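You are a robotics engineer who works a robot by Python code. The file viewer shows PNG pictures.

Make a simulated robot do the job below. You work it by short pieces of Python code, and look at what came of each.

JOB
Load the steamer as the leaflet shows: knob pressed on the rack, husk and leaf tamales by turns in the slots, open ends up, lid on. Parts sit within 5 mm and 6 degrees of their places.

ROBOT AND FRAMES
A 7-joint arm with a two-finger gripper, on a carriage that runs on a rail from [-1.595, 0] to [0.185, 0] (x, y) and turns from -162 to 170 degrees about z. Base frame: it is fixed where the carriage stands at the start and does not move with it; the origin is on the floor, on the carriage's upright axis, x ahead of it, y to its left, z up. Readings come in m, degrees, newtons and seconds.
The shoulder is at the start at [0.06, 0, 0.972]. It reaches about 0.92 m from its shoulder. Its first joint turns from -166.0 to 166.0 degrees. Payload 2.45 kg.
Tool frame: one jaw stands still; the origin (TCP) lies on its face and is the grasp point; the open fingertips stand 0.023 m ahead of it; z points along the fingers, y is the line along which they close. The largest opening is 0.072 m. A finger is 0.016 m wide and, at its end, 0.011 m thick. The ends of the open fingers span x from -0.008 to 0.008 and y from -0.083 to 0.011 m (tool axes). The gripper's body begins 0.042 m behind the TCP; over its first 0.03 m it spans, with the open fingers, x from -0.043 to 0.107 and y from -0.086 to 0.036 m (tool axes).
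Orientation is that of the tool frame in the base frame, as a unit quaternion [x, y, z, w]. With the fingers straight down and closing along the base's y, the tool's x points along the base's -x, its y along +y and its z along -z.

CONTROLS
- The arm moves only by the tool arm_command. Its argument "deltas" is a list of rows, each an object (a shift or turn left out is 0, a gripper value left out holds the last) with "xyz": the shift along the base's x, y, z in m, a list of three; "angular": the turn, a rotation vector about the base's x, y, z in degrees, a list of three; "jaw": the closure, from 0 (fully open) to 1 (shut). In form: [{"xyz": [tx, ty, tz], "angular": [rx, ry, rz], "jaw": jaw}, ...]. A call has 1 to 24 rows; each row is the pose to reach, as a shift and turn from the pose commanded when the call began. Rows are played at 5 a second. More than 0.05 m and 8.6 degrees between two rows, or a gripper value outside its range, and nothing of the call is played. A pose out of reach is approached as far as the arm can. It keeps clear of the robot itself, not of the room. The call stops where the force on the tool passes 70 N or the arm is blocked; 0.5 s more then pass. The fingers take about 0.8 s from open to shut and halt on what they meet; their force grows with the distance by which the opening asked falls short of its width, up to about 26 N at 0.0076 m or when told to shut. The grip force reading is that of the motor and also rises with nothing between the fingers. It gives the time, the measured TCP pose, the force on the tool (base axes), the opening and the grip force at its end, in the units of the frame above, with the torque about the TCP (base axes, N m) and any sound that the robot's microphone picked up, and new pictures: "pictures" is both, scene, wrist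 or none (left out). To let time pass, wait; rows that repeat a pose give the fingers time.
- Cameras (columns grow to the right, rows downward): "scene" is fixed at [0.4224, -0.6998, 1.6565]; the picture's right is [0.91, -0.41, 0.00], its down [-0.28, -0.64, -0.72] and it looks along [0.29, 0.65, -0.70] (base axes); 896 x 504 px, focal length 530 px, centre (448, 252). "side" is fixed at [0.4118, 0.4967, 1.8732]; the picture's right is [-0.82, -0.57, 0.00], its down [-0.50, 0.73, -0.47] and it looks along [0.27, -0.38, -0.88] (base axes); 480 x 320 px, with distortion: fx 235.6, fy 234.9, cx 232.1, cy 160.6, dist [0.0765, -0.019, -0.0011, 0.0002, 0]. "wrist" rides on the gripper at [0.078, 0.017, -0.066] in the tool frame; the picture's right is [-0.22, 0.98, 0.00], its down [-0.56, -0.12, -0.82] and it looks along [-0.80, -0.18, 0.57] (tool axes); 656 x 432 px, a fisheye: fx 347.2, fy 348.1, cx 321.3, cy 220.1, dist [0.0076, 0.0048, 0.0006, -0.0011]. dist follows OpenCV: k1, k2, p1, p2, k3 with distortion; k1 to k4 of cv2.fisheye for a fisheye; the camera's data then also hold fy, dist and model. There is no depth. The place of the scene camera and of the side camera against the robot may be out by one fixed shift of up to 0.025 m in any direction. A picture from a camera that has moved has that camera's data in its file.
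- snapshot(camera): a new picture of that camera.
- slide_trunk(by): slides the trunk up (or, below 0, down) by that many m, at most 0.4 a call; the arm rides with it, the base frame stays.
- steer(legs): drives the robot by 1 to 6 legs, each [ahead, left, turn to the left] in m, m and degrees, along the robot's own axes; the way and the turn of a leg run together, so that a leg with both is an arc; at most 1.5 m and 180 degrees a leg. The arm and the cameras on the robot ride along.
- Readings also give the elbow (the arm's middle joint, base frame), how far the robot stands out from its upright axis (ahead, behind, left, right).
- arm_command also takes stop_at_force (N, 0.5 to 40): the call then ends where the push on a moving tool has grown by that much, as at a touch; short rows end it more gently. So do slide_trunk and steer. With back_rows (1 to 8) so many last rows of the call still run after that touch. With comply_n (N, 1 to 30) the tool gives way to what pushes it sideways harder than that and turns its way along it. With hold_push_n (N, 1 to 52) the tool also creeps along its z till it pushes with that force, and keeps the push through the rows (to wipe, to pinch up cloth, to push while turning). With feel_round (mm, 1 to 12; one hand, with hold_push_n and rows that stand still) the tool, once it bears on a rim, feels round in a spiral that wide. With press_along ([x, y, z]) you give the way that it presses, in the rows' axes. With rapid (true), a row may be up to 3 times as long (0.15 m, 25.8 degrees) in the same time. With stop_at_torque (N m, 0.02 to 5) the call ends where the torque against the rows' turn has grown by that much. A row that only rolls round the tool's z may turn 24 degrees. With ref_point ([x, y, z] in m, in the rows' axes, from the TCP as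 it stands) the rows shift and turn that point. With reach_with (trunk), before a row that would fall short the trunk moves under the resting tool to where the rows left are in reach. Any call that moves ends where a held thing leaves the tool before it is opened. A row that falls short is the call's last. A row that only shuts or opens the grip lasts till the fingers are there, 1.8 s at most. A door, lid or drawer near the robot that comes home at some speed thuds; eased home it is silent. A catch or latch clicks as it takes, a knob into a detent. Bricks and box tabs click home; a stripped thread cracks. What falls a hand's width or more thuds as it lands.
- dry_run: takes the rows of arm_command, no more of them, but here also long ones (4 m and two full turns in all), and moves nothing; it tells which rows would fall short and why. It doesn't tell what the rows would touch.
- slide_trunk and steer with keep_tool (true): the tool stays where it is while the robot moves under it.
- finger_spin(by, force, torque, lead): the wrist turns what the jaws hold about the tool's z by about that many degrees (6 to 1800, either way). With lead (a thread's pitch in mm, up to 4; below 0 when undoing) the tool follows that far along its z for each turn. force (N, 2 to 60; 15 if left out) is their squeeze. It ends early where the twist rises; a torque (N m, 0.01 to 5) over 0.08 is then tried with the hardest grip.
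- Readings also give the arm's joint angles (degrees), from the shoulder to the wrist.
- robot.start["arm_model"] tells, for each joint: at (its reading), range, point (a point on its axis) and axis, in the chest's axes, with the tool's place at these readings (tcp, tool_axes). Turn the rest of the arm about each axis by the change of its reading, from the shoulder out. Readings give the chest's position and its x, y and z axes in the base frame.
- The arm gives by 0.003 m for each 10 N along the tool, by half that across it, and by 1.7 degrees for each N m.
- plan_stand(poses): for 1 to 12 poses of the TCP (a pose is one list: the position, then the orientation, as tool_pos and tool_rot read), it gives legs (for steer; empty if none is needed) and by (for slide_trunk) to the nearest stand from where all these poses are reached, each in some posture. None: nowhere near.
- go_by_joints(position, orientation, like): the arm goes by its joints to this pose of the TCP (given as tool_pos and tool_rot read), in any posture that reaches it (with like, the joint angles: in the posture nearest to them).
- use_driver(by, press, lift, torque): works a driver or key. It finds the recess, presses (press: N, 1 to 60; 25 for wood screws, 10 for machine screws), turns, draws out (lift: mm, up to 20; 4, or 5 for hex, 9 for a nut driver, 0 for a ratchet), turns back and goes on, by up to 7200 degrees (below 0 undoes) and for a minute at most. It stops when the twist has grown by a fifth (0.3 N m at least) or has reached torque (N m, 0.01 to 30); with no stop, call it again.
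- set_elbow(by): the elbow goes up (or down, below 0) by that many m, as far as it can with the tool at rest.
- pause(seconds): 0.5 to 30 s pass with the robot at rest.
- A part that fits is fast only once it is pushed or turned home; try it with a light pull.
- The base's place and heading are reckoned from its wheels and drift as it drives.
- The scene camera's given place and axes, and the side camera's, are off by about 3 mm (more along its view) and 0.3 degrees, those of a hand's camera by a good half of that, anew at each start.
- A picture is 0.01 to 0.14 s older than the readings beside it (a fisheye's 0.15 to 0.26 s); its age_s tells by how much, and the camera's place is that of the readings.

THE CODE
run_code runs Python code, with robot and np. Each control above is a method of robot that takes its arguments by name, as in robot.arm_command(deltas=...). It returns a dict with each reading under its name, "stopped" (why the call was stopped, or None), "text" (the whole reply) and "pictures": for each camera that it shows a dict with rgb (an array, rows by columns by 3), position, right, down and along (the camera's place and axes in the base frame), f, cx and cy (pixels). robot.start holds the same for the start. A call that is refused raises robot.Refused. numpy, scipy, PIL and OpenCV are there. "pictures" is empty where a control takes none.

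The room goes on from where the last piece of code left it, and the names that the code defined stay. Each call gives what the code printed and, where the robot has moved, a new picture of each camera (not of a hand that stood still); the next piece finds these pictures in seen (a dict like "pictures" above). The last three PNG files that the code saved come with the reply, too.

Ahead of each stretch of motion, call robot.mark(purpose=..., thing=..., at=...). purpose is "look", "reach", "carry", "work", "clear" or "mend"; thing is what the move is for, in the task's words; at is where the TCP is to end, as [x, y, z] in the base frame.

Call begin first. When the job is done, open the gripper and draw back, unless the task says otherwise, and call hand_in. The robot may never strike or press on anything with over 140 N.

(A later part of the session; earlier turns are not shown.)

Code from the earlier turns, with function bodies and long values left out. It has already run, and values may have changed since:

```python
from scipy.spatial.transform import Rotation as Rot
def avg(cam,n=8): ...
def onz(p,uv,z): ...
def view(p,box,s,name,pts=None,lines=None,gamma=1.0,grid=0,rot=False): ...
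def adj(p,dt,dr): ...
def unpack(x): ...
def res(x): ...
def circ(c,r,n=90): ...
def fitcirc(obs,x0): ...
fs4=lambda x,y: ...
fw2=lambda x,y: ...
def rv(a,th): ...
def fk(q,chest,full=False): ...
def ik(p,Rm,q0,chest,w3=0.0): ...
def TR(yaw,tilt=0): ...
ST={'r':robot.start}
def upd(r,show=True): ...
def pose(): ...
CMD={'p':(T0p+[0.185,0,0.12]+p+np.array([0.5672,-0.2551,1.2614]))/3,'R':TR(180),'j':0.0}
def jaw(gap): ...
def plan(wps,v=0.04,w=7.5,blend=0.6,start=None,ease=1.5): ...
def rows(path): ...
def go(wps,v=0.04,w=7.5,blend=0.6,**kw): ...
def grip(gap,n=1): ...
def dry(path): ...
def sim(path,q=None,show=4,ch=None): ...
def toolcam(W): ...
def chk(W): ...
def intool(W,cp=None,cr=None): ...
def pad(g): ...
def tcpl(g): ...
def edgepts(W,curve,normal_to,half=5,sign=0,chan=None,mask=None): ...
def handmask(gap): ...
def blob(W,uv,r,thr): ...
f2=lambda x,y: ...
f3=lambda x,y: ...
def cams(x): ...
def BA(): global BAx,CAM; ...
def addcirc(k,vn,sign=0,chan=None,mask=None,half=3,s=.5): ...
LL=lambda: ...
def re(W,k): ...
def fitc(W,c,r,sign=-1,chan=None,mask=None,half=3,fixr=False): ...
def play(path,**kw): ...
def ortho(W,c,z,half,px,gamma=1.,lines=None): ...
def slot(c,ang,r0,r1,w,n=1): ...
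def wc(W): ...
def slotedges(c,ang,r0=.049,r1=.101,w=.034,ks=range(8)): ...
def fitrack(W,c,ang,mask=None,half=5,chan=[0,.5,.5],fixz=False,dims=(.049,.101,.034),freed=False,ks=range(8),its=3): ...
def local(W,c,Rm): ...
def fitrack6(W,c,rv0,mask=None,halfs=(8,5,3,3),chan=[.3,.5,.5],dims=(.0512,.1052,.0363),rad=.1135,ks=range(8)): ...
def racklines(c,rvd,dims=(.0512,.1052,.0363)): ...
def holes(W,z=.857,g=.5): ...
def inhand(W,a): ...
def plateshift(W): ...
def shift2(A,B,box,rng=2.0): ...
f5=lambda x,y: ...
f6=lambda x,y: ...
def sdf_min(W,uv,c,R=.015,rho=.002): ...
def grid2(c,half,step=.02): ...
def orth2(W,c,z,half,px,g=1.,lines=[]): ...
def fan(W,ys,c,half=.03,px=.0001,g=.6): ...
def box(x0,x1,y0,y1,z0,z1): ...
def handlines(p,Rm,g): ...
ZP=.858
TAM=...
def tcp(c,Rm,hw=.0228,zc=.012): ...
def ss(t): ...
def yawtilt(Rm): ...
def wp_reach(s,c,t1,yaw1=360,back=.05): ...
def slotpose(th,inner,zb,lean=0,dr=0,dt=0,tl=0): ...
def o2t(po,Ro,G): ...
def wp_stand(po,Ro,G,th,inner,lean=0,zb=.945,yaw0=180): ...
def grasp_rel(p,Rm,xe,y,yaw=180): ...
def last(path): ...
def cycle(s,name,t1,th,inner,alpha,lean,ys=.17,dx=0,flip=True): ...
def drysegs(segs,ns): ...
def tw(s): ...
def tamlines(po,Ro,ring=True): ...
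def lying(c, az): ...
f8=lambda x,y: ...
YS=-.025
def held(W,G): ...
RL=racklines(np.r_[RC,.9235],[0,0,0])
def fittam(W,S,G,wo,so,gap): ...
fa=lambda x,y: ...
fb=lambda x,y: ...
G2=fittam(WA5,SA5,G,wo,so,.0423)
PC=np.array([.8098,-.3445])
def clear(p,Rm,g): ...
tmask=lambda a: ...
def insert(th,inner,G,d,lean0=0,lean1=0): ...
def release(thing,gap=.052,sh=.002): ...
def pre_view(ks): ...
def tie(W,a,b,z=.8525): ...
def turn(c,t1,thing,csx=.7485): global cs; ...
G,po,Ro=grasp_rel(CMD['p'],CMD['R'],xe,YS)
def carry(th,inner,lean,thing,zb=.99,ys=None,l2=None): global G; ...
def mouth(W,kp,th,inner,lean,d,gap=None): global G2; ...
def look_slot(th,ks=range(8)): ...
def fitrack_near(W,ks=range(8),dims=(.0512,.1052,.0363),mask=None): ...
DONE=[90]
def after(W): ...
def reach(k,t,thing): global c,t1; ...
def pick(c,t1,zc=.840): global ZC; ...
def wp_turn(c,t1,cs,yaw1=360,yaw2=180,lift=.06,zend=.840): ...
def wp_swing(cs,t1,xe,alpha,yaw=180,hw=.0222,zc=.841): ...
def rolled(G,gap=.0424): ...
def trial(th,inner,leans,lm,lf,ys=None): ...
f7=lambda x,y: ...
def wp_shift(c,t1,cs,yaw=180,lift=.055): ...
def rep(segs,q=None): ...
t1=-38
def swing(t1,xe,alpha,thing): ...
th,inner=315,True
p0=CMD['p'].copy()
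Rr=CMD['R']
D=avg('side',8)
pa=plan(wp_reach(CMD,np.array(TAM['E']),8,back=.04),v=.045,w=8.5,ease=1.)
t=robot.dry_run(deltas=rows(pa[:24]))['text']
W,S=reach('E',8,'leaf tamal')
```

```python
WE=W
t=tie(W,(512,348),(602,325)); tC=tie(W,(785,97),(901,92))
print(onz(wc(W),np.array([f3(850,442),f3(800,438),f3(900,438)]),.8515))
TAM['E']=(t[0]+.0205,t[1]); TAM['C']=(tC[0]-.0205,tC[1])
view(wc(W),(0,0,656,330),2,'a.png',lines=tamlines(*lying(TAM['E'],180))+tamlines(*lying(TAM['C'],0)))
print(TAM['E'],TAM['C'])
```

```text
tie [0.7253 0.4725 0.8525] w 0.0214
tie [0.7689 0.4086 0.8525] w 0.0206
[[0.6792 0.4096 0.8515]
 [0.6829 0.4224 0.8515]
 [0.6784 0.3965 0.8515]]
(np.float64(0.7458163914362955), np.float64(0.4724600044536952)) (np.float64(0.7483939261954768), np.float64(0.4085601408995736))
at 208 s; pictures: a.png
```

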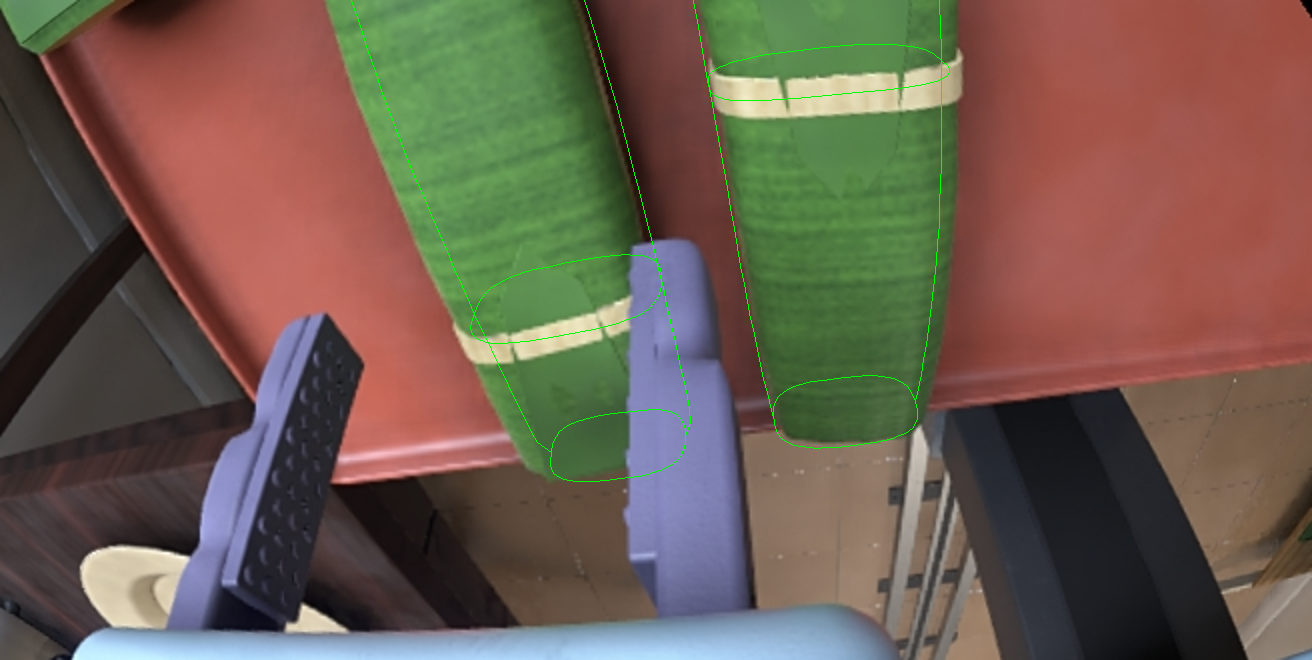

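```python
c=np.array([t[0]+.0215,t[1]-.0005]); W=pick(c,t1,.84)
```

```text
t 209.0 p [0.7432 0.4491 0.8502] z [ 0.142  0.    -0.99 ] x [0.99  0.002 0.142] F [0.2, 0.0, -1.1] T [-0.02, 0.0, 0.01] gap 0.057 0.0 q [-33.0, 68.4, 21.5, 65.2, -49.8, 54.8, -130.2] chest [0.1816, 0.0001, 1.0913]  
   >> joints allow a turn about the tool's z of: [360.0, -50.0]
   err mm [-1.9  0.4 -1.7] deg [-0.01 -0.14  0.11]
t 210.0 p [0.7431 0.4493 0.8501] z [ 0.142  0.002 -0.99 ] x [0.99  0.002 0.142] F [0.2, 0.2, 0.2] T [0.05, 0.03, -0.01] gap 0.0449 25.6 q [-33.0, 68.4, 21.6, 65.2, -49.8, 54.8, -130.1] chest [0.1816, 0.0001, 1.0913]  
   >> mean force: [-0.02, 0.18, 0.1]
   >> joints allow a turn about the tool's z of: [360.0, -50.0]
   err mm [-2.   0.6 -1.8] deg [ 0.11 -0.14  0.12]
cam-derived err [ 1.   1.7 -2.4] [ 0.19 -0.07  0.25]
at 210 s; pictures: scene, wrist, side, a.png
```

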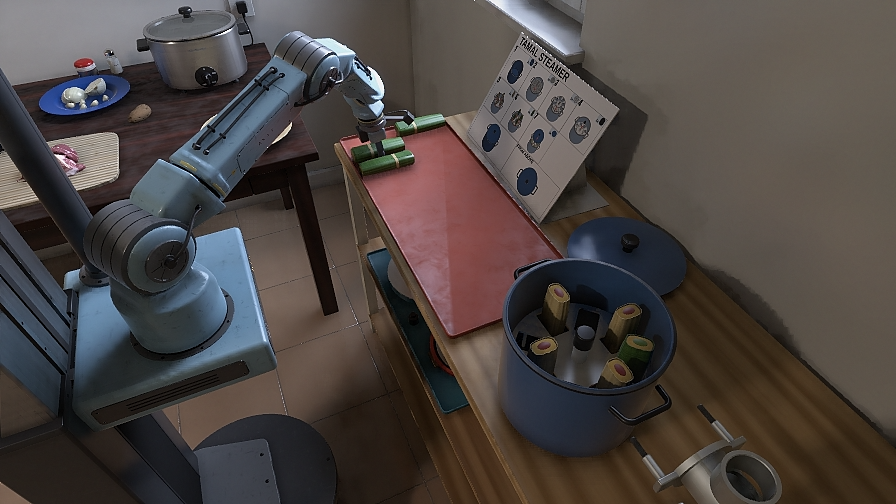

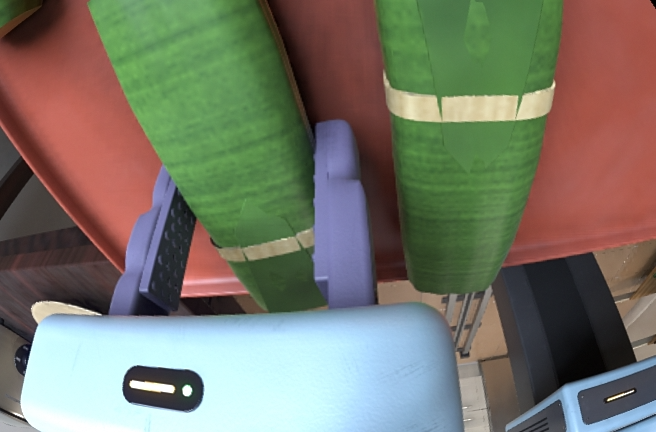

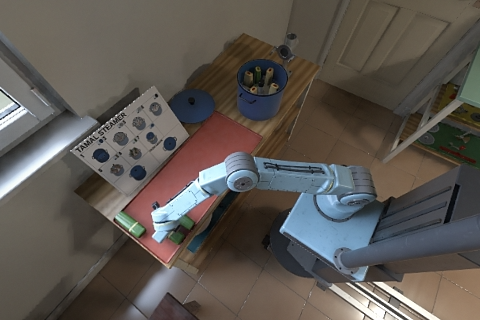

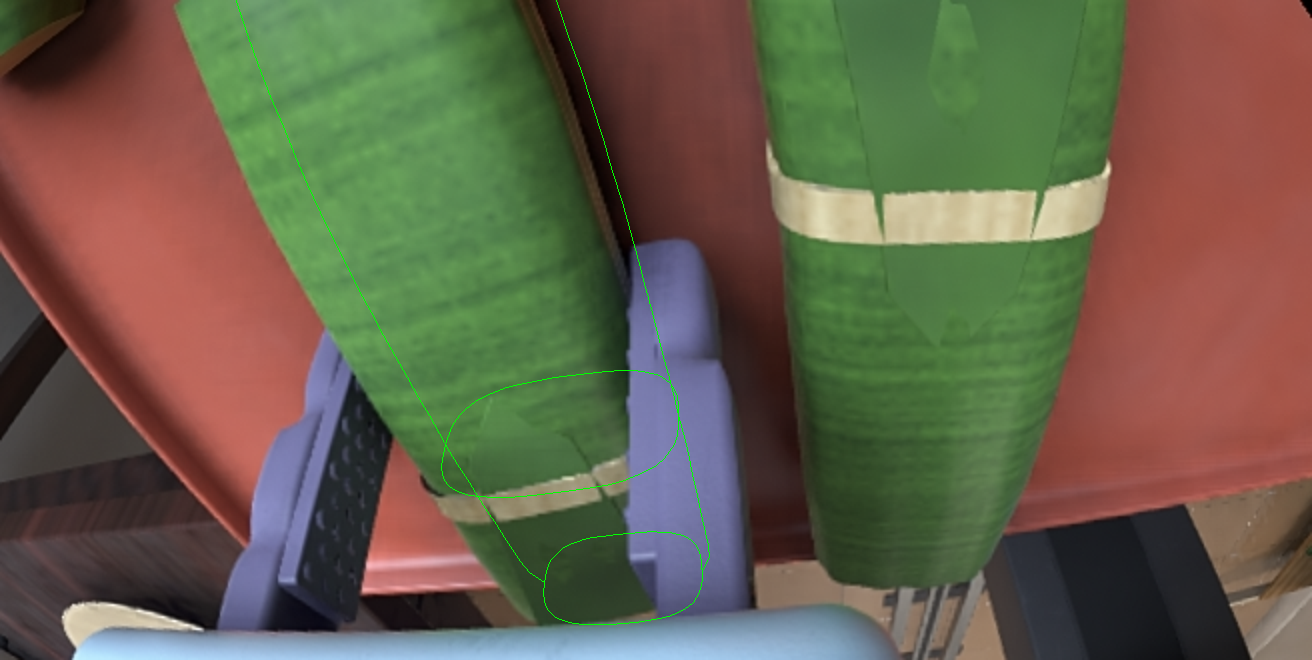

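```python
WE2=W; tC2=tie(W,(881,220),(1037,215))
W=turn(c,t1,'leaf tamal',.7485)
```

```text
tie [0.7689 0.4061 0.8525] w 0.0208
24
t 215.3 p [ 0.7489 -0.0015  0.8517] z [-0.14   0.004 -0.99 ] x [-0.99   0.004  0.14 ] F [-0.5, 0.5, -1.1] T [0.01, 0.01, -0.03] gap 0.0449 25.7 q [-7.0, 54.2, -10.7, 98.9, 3.9, 42.5, -23.6] chest [0.1816, 0.0001, 1.0912]  
   >> joints allow a turn about the tool's z of: [290.0, -200.0]
   err mm [-1.3  0.7 -1. ] deg [ 0.21  0.02 -0.24]
cam-derived err [-0.4  0.1 -1.9] [ 0.09  0.13 -0.11]
at 215 s; pictures: scene, wrist, side, a.png, b.png
```

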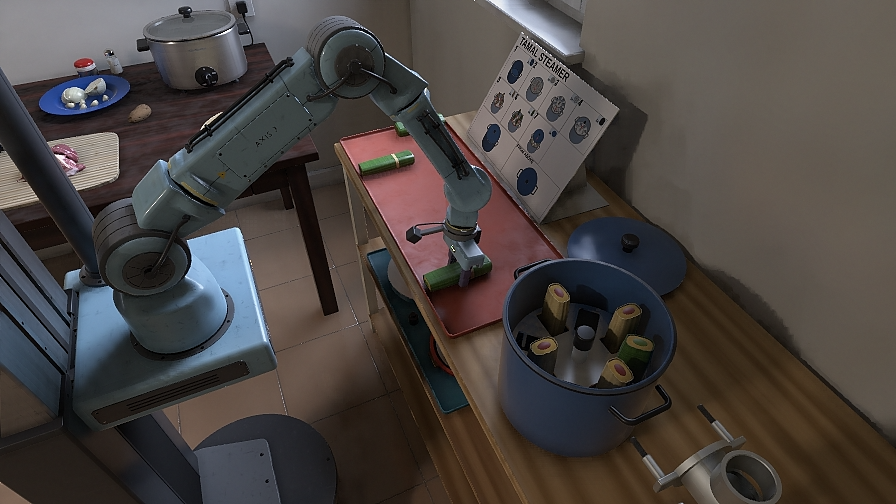

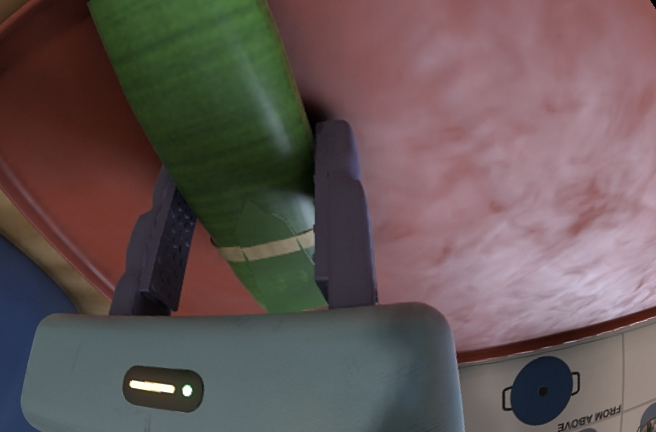

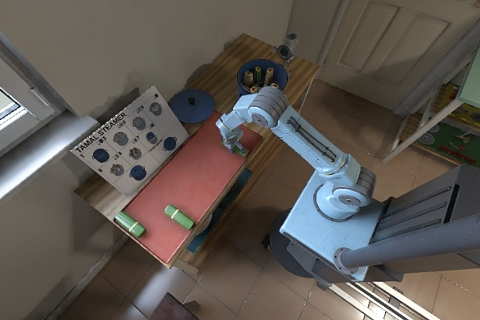

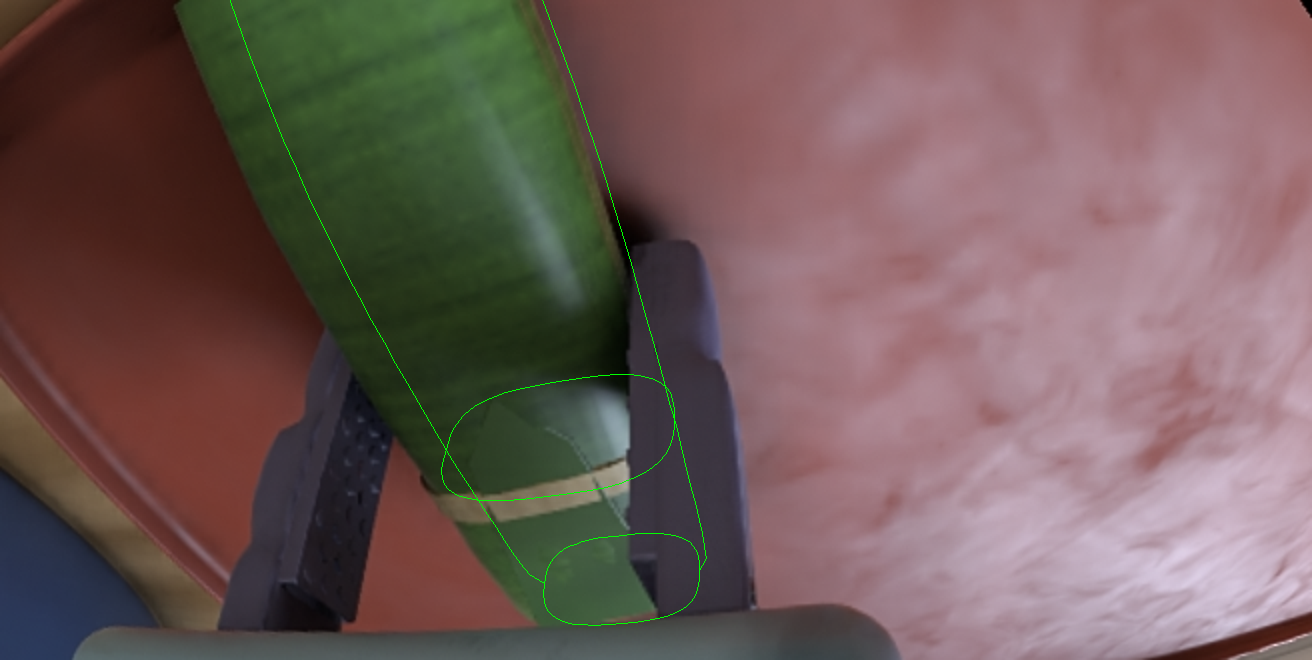

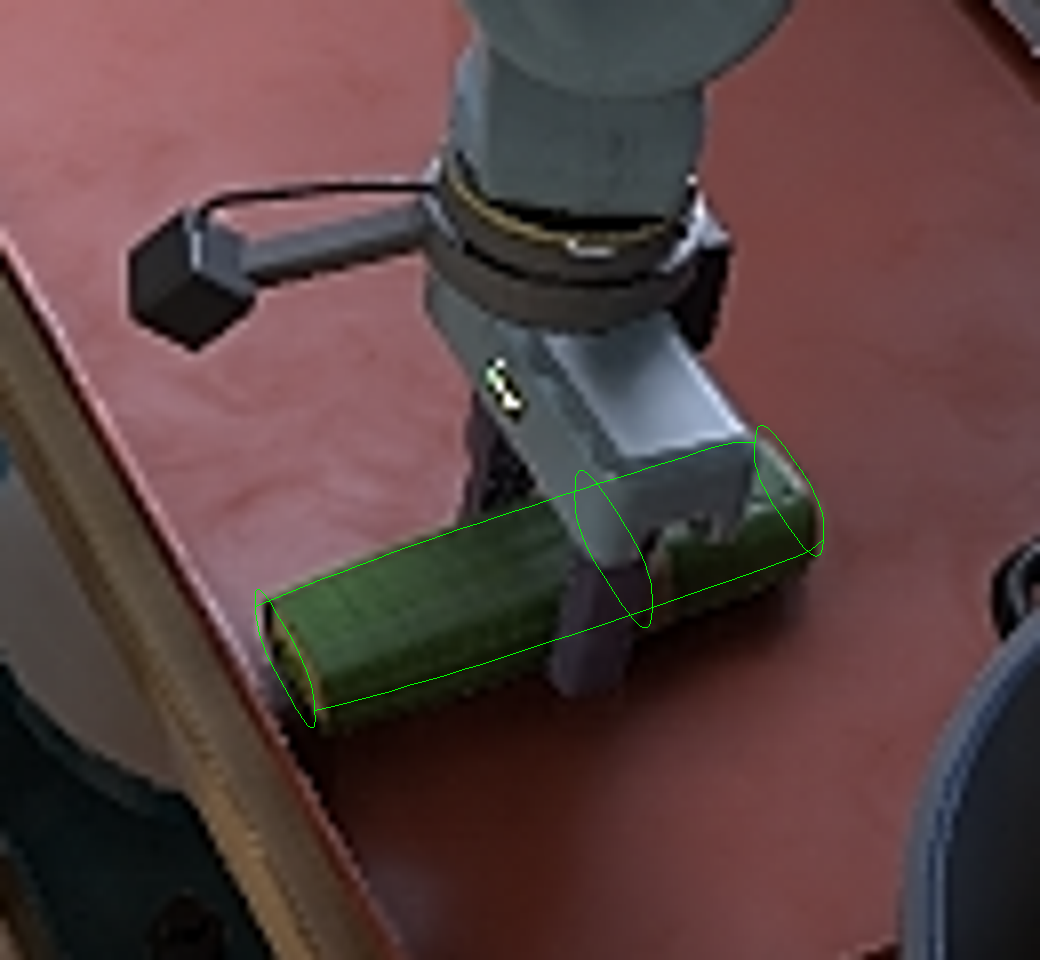

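```python
xe=.6795; S=swing(t1,xe,5.5,'leaf tamal'); th,inner=45,False; trial(th,inner,(0,3,6),1,.5)
```

```text
t 215.8 p [ 0.7498 -0.0002  0.8508] z [-0.14   0.004 -0.99 ] x [-0.99   0.004  0.14 ] F [0.0, 0.1, 0.5] T [0.01, 0.03, 0.01] gap 0.0572 0.1 q [-7.0, 54.3, -10.6, 98.7, 4.0, 42.4, -23.5] chest [0.1816, 0.0001, 1.0912]  
   >> joints allow a turn about the tool's z of: [290.0, -200.0]
   err mm [-0.4  2.  -1.1] deg [ 0.21  0.02 -0.24]
t 219.0 p [ 0.6888 -0.0018  0.8411] z [ 0.995 -0.004 -0.102] x [-0.102 -0.004 -0.995] F [-0.6, 0.5, 1.1] T [0.01, 0.01, 0.0] gap 0.0572 0.0 q [26.2, 81.0, 23.6, 135.7, 37.2, -142.8, 22.4] chest [0.1815, 0.0001, 1.0916]  
   >> joints allow a turn about the tool's z of: [230.0, -280.0]
   err mm [-1.8  1.  -0.4] deg [-0.25  0.34 -0.23]
clear (np.float64(4.8), np.float64(6.9))
0 [75. 72. 70. 66. 59. 49. 30. 12. 12. 12. 22. 32. 36. 36.] -35.0 16.5 would fall short: row 19, 20, 21 (row 19: the arm is stretched; short by 0.025 m and 3.0 degrees; another posture of the arm reaches the last pose; with reach_with the robot looks for a place from which the rows are in reach)
3 [75. 73. 71. 67. 61. 51. 34. 12. 12. 12. 24. 32. 36. 36.] -35.0 12.5 would fall short: row 19, 20, 21 (row 19: the arm is stretched; short by 0.019 m and 2.0 degrees; another posture of the arm reaches the last pose; with reach_with the robot looks for a place from which the rows are in reach)
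6 [74. 73. 71. 67. 60. 49. 32. 12. 12. 12. 26. 32. 36. 36.] -34.0 9.4 would fall short: row 19, 20 (row 19: the arm is stretched; short by 0.018 m and 2.0 degrees; another posture of the arm reaches the last pose; with reach_with the robot looks for a place from which the rows are in reach)
at 219 s; pictures: scene, wrist, side, b.png
```

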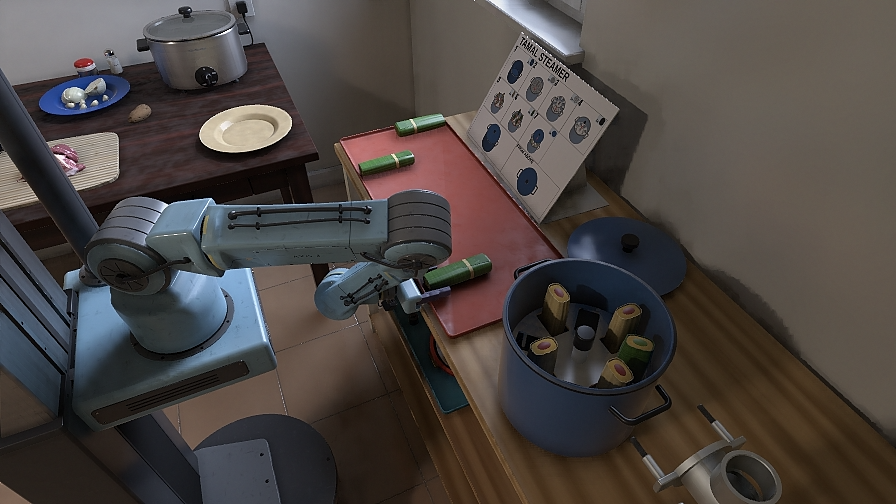

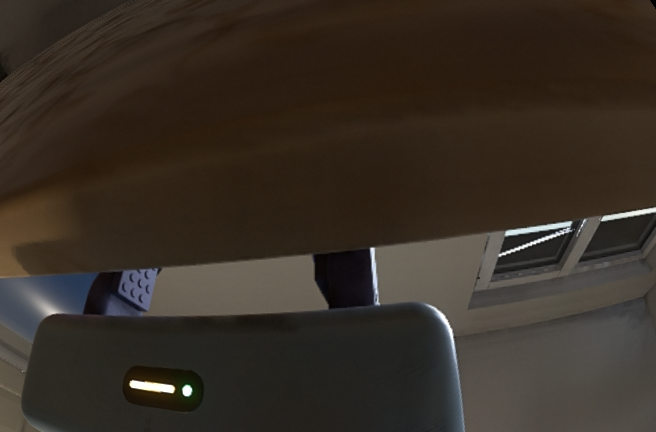

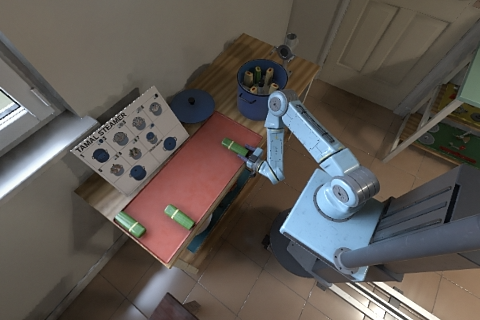

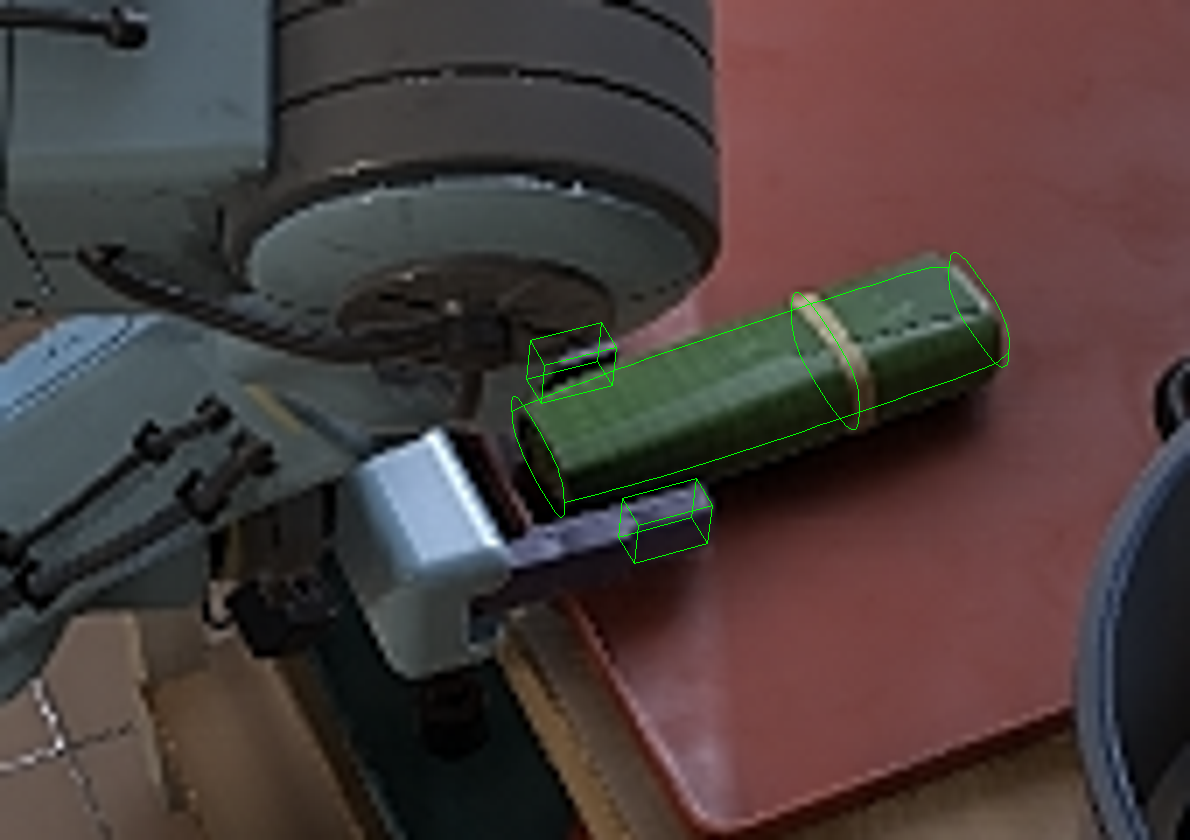

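```python
def wp_stand(po,Ro,G,th,inner,lean=0,zb=.945,yaw0=180,tl=0):
    out=[]; piv=po+[0,0,-.015]
    for a in np.linspace(0,60,7)[1:]:
        Q=rv([0,1,0],np.radians(a)); p=piv+Q@(po-piv)+[0,0,.002*a/60]; out.append(o2t(p,Q@Ro,G))
    pe,Re=slotpose(th,inner,1.035,lean,tl=tl); ye=yawtilt(slotpose(th,inner,1.)[1])[0]; Ql=Rot.from_matrix(Re@TR(ye,0).T).as_rotvec(); p0=p.copy()
    for u in np.linspace(0,1,15)[1:]:
        v=ss(u)**1.3; p=p0+(pe-p0)*v; p[0]-=.06*np.sin(np.pi*v); p[2]=p0[2]+(1.055-p0[2])*np.sin(np.pi/2*min(1,u/.6))-.02*ss((u-.85)/.15)
        Q=rv([0,1,0],np.radians(-30*(1-min(1,u/.3))))
        out.append(o2t(p,Rot.from_rotvec(Ql*v).as_matrix()@Q@TR(yaw0+(ye-yaw0)*ss((u-.15)/.8),0),G))
    out.append(o2t(*slotpose(th,inner,zb,lean*.75),G)); return out
def cpath(th,inner,lean,G,po,Ro,zb=.99,l2=None,tl=0,tl2=0):
    wp=wp_stand(po,Ro,G,th,inner,lean,tl=tl)[:-1]+[o2t(*slotpose(th,inner,zb,lean*.7 if l2 is None else l2,tl=tl2),G)]
    for v,w in((.038,7.5),(.042,8.),(.046,8.4)):
        pa=plan(wp,v=v,w=w,blend=.25,ease=1.2)
        if len(pa)<=24: break
    return pa
def endclear(pa,G):
    for p,Rm,j in pa:
        e=p+Rm@G[0]; r=np.linalg.norm(e[:2]-np.array(PC[:2]))
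        if r<.2: print((round(r,3),round(e[2],3)),end=' ')
    print()
def carry(th,inner,lean,thing,zb=.99,ys=None,l2=None,tl=0,tl2=0):
    global G
    play([(CMD['p'],CMD['R'],1.)]); gap=ST['r']['finger_gap']; assert .039<gap<.047
    G,po,Ro=grasp_rel(CMD['p'],CMD['R'],xe,YS if ys is None else ys); G[0][1]=-gap/2
    robot.mark(purpose='carry',thing=thing,at=[float(a) for a in o2t(*slotpose(th,inner,ZP),G)[0]])
    pa=cpath(th,inner,lean,G,po,Ro,zb,l2,tl,tl2)
    print(len(pa)); play(pa)
    W=avg('wrist',10); chk(W); S=avg('scene',3)
    view(W,(165,5,345,265),5,'a.png',grid=20,gamma=.6)
    view(re(S,'S'),(480,170,720,410),5,'b.png',lines=tamlines(*held(W,G)),gamma=.7); return W,S
np.set_printoptions(legacy='1.25') if hasattr(np,'set_printoptions') and int(np.__version__[0])>=2 else None
G,po,Ro=grasp_rel(CMD['p'],CMD['R'],xe,YS)
for tl,tl2 in((-7,-4),(-9,-5)):
    pa=cpath(th,inner,3,G,po,Ro,1.0,1.5,tl,tl2); o=sim(pa,show=0); print(len(pa),o[-10:,3].round(0)); dry(pa); endclear(pa,G)
```

```text
23 [76. 75. 75. 72. 68. 61. 50. 38. 32. 29.]
every row is in reach
(0.188, 1.053) (0.152, 1.055) (0.12, 1.055) (0.093, 1.055) (0.078, 1.046) (0.077, 1.015) (0.077, 1.0) 
23 [77. 76. 76. 74. 70. 63. 54. 44. 38. 34.]
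every row is in reach
(0.189, 1.052) (0.153, 1.055) (0.12, 1.055) (0.093, 1.055) (0.078, 1.046) (0.077, 1.015) (0.077, 1.0)
at 219 s; pictures: scene, wrist, side
```

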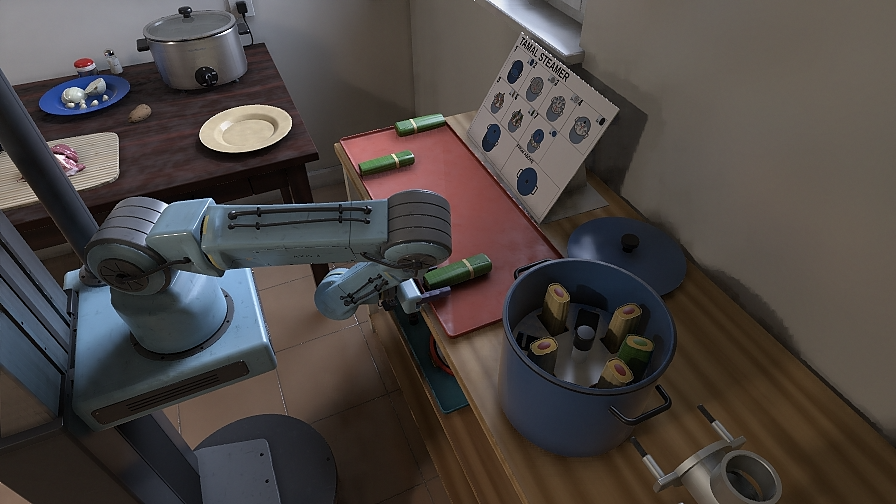

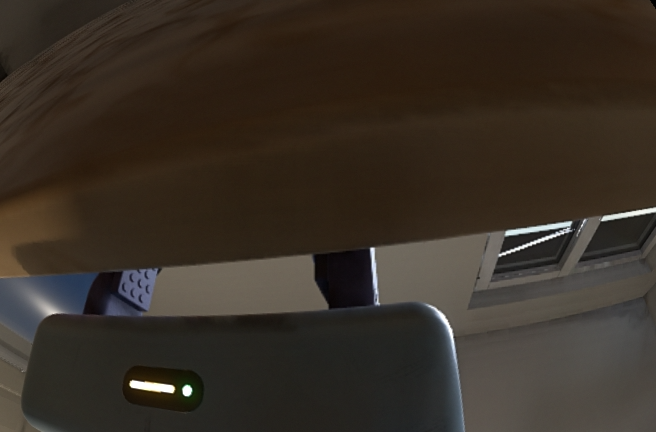

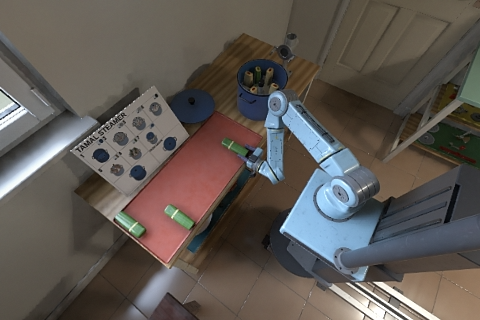

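```python
W,S=carry(th,inner,3,'leaf tamal',zb=1.0,l2=1.5,tl=-8,tl2=-4.5)
```

```text
t 220.2 p [ 0.6874 -0.0018  0.8408] z [ 0.995 -0.003 -0.099] x [-0.099 -0.006 -0.995] F [0.6, 0.1, 4.1] T [0.01, 0.04, -0.05] gap 0.0425 25.8 q [26.3, 81.0, 23.6, 135.7, 37.0, -142.8, 22.2] chest [0.1815, 0.0001, 1.0915]  
   >> mean force: [0.34, -0.24, 2.56]
   >> joints allow a turn about the tool's z of: [230.0, -280.0]
   err mm [-3.2  1.  -0.7] deg [-0.33  0.18 -0.15]
23
t 225.3 p [ 0.8715 -0.2731  1.1311] z [ 0.01   0.03  -0.999] x [-0.71   0.704  0.014] F [0.6, 0.1, -1.3] T [0.0, -0.03, -0.01] gap 0.0425 26.0 q [17.9, 58.9, -24.2, 32.3, -13.9, 111.6, -22.1] chest [0.1816, 0.0001, 1.0915]  
   >> joints allow a turn about the tool's z of: [240.0, -160.0]
   err mm [-1.8  1.4 -2.3] deg [-0.03 -0.25  0.09]
cam-derived err [-0.5  2.2 -2.6] [ 0.09 -0.1   0.21]
at 225 s; pictures: scene, wrist, side, a.png, b.png
```

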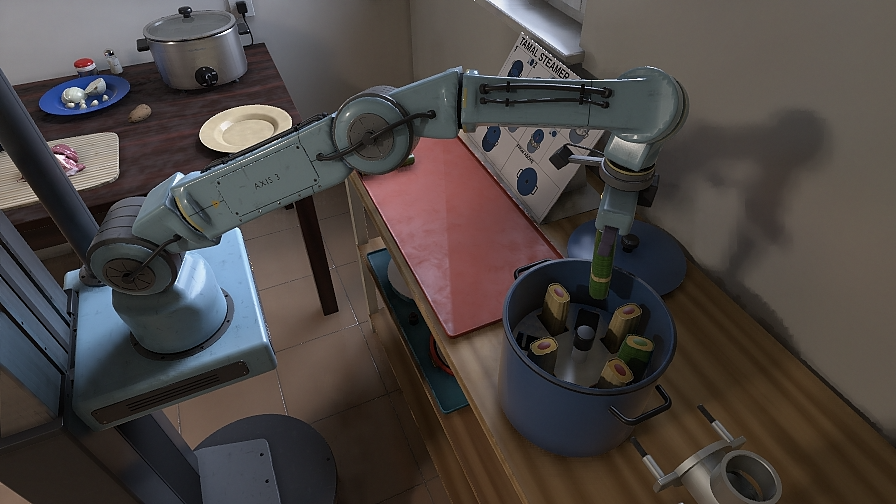

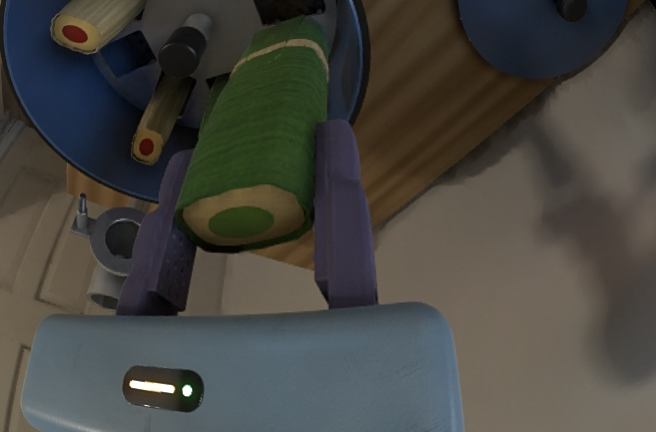

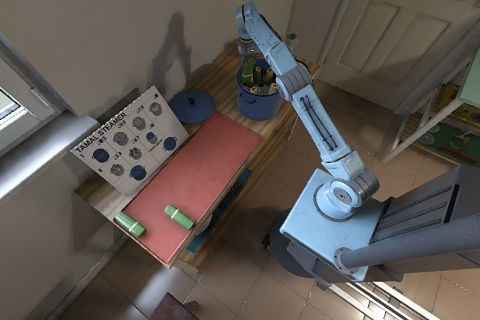

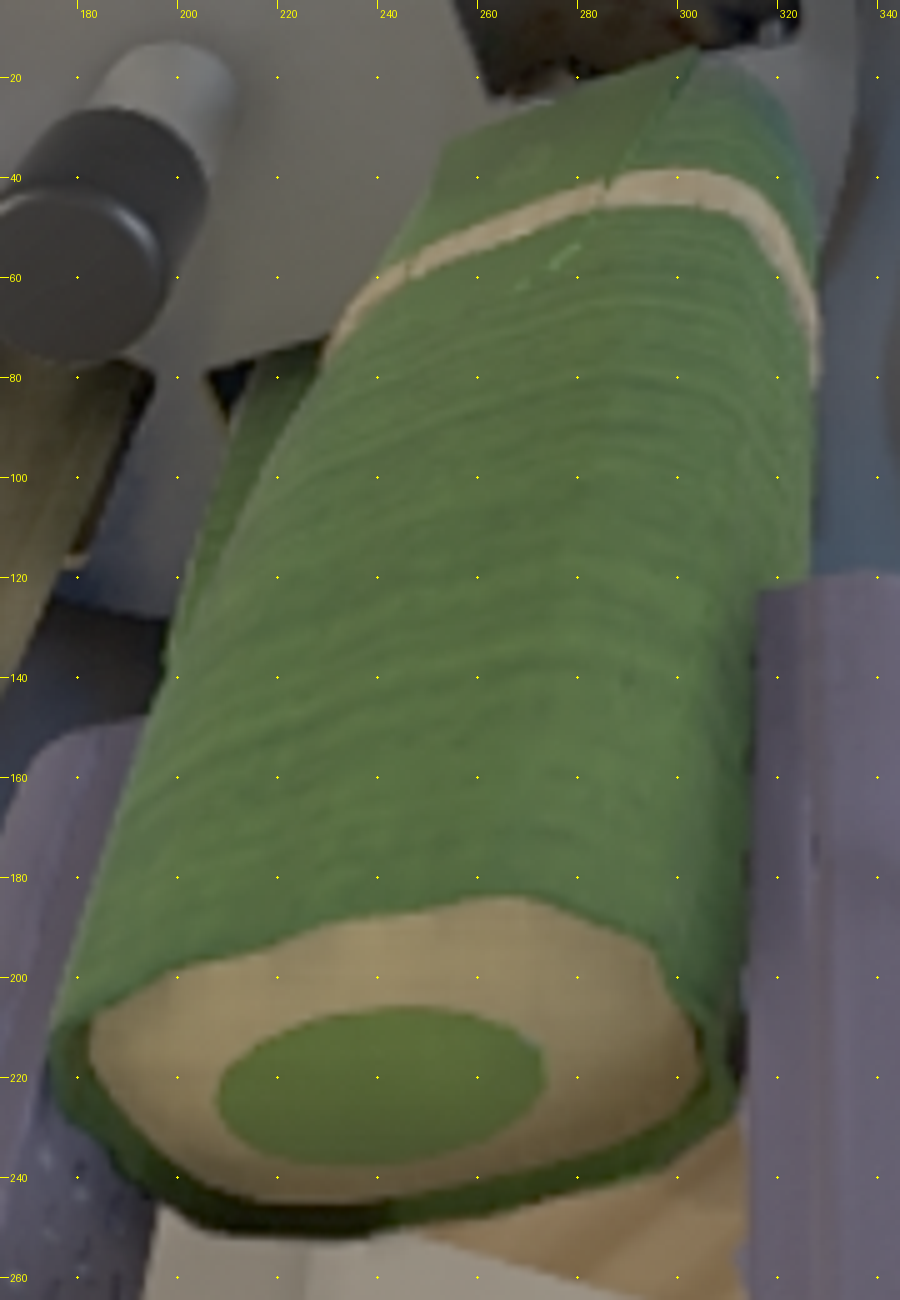

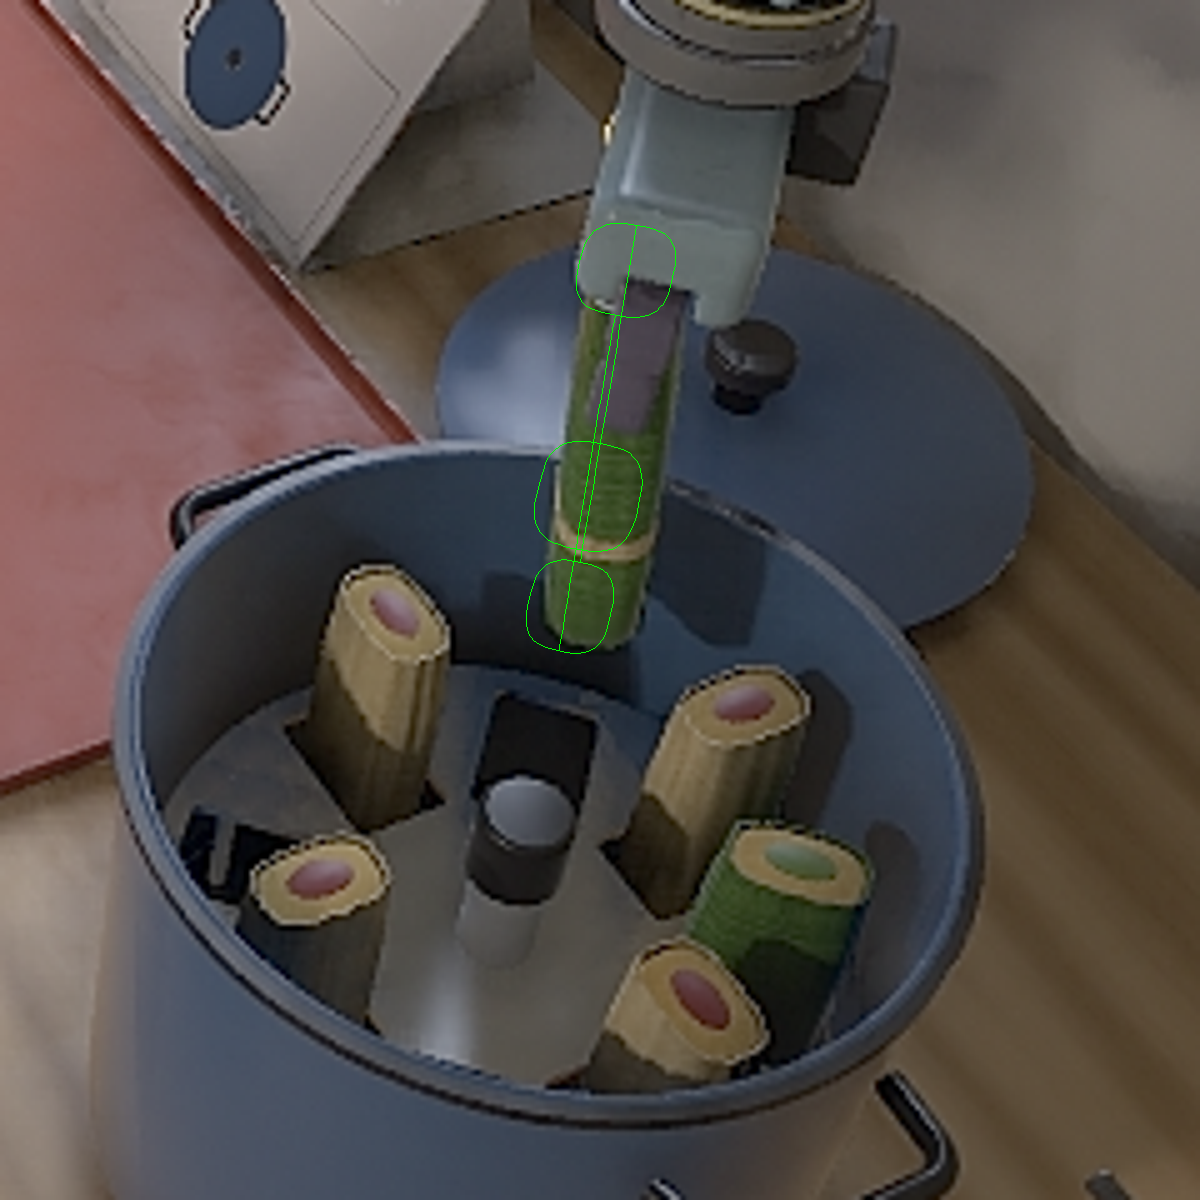

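```python
WL1=W
W=mouth(W,[(697,46),(443,146),(607,192),(409,268),(381,1085)],th,inner,1.2,[.0005,-.001])
```

```text
shift [-1.8 -1.5 -1.2] rot [ 0.9 -0.6 -8.5] px [1.  0.3] end moved [-3.  -2.  -1.3] res [ 2.2 -0.8 -2.1  1.2  1.3 -1.  -0.9  0.7  0.3 -0.3]
clear (3.9, 7.9) (126.48792749680557, 6.101635335993812)
every row is in reach
t 226.7 p [ 0.8825 -0.2814  1.0615] z [-0.05   0.101 -0.994] x [-0.591  0.799  0.111] F [-0.8, 1.0, -1.3] T [0.03, -0.02, -0.05] gap 0.0425 25.9 q [20.9, 69.6, -24.3, 21.0, -13.9, 118.9, -15.8] chest [0.1816, 0.0002, 1.0915]  
   >> joints allow a turn about the tool's z of: [200.0, -160.0]
   err mm [-1.3  1.3 -1.9] deg [ 0.    0.14 -0.14]
cam-derived err [ 0.3  3.1 -1.5] [ 0.09  0.15 -0.03]
rack [ 0.8053 -0.347   0.9229 -0.6132] 33 0.09 end [ 0.8658 -0.2893  0.9295] dr,dt mm 5.7 -1.1 dxy [4.8602 3.1997] axis [ 0.0122  0.0163 -0.9998]
at 227 s; pictures: scene, wrist, side, a.png, b.png
```

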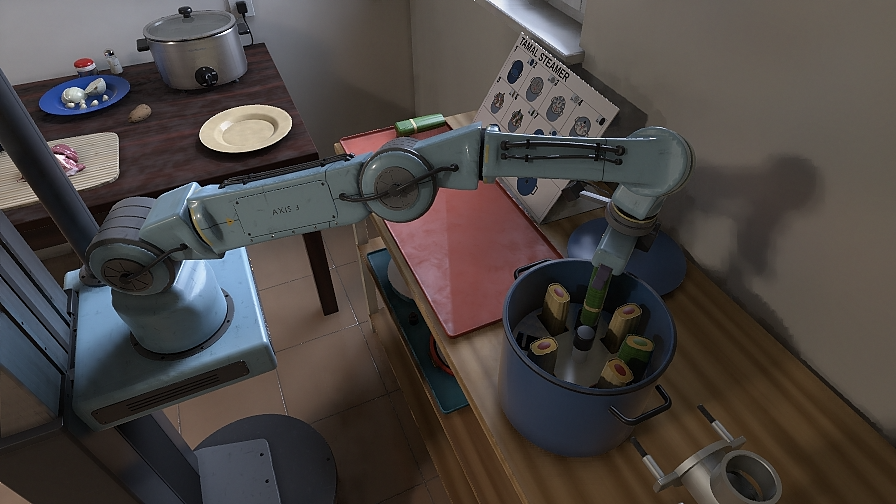

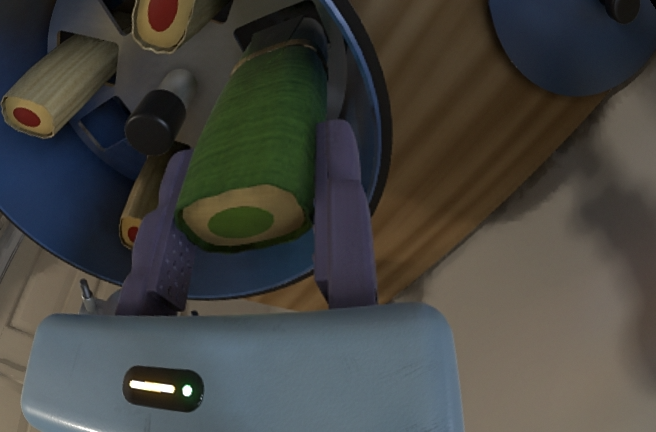

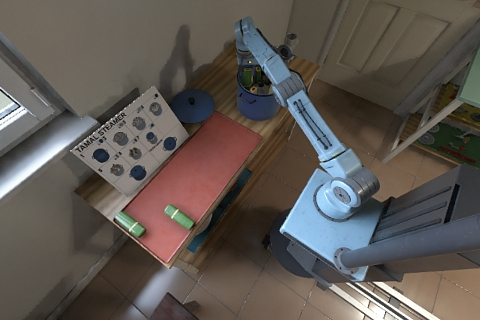

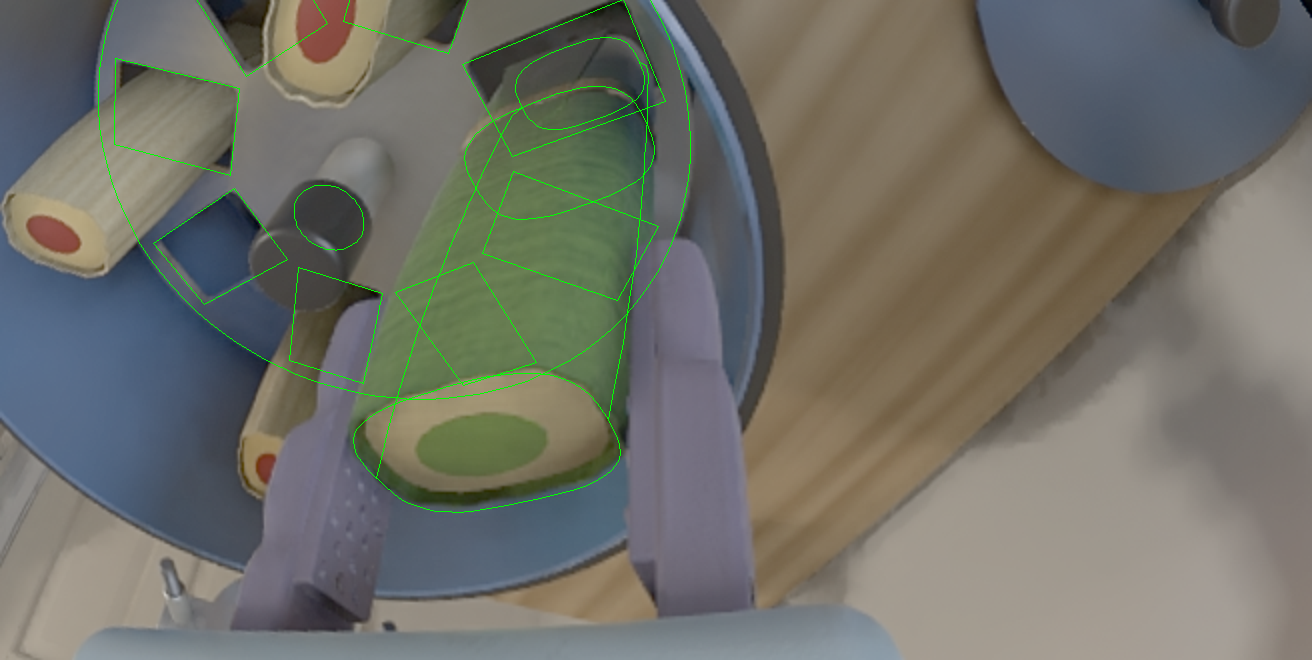

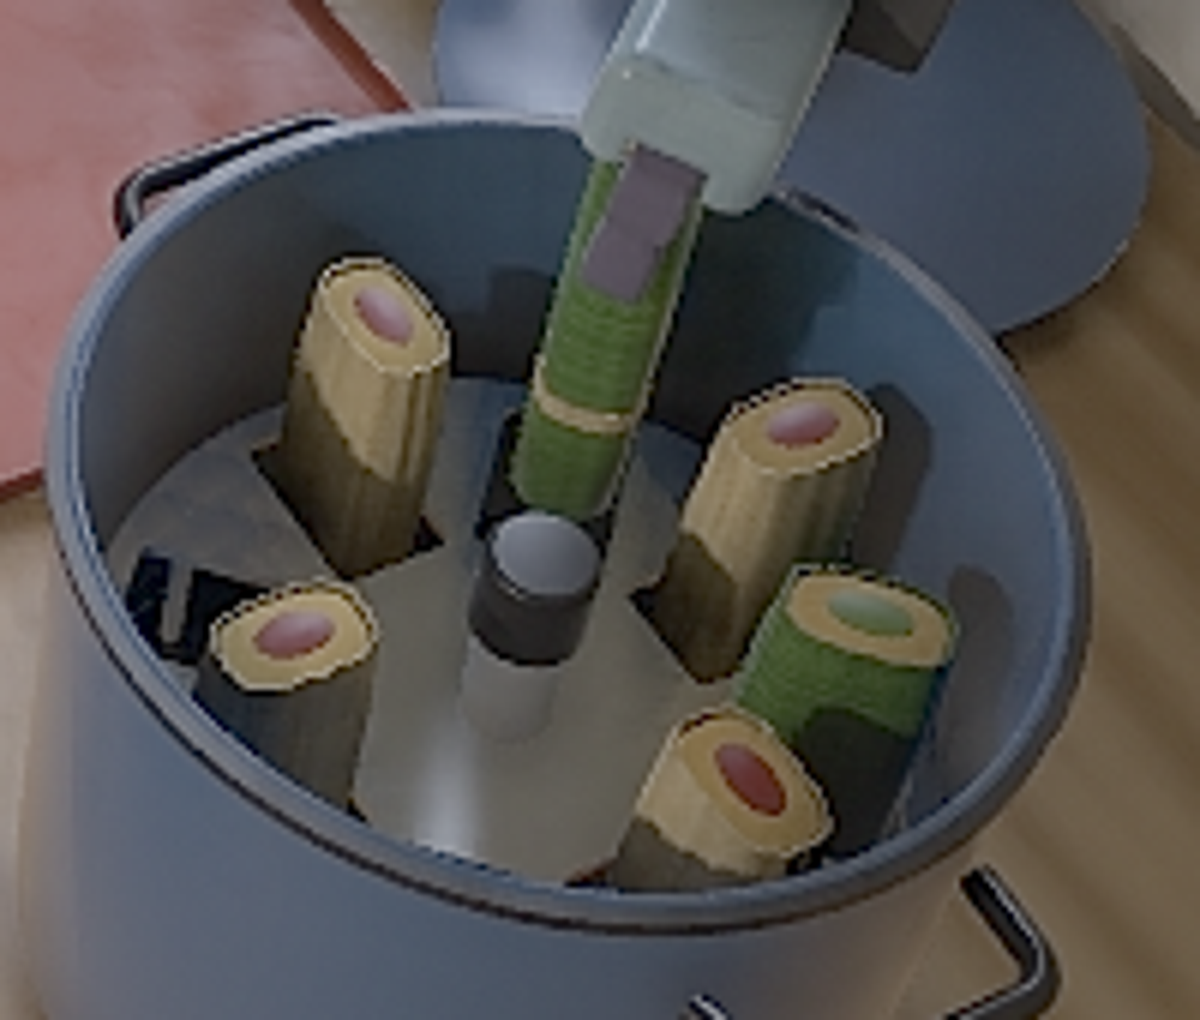

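```python
WL2=W
d=[-.0042,-.0036]
r=insert(th,inner,G2,d,1.2,.5); W=look_slot(th)
```

```text
t 231.0 p [ 0.8798 -0.2827  0.9895] z [-0.053  0.094 -0.994] x [-0.591  0.8    0.107] F [0.4, 0.7, 0.8] T [-0.01, 0.0, 0.0] gap 0.0425 26.3 q [18.8, 68.7, -22.1, 36.4, -6.5, 99.6, -9.7] chest [0.1817, 0.0001, 1.0914] STOP stopped in row 19: the force on the tool changed by as much as was asked; the commanded pose now lies on the row's line, as far along as the tool got
   >> joints allow a turn about the tool's z of: [200.0, -170.0]
   >> stopped in row 19: the force on the tool changed by as much as was asked; the commanded pose now lies on the row's line, as far along as the tool got
cam-derived err [-0.5  1.5 -1.3] [ 0.17 -0.22 -0.01]
rack [ 0.806  -0.3506  0.9228 -0.4345] 27 0.12 end [ 0.8616 -0.293   0.8565] dr,dt mm 1.1 2.1 dxy [-0.6831  2.2617] axis [ 0.0099  0.0092 -0.9999]
at 231 s; pictures: scene, wrist, side, a.png, b.png
```

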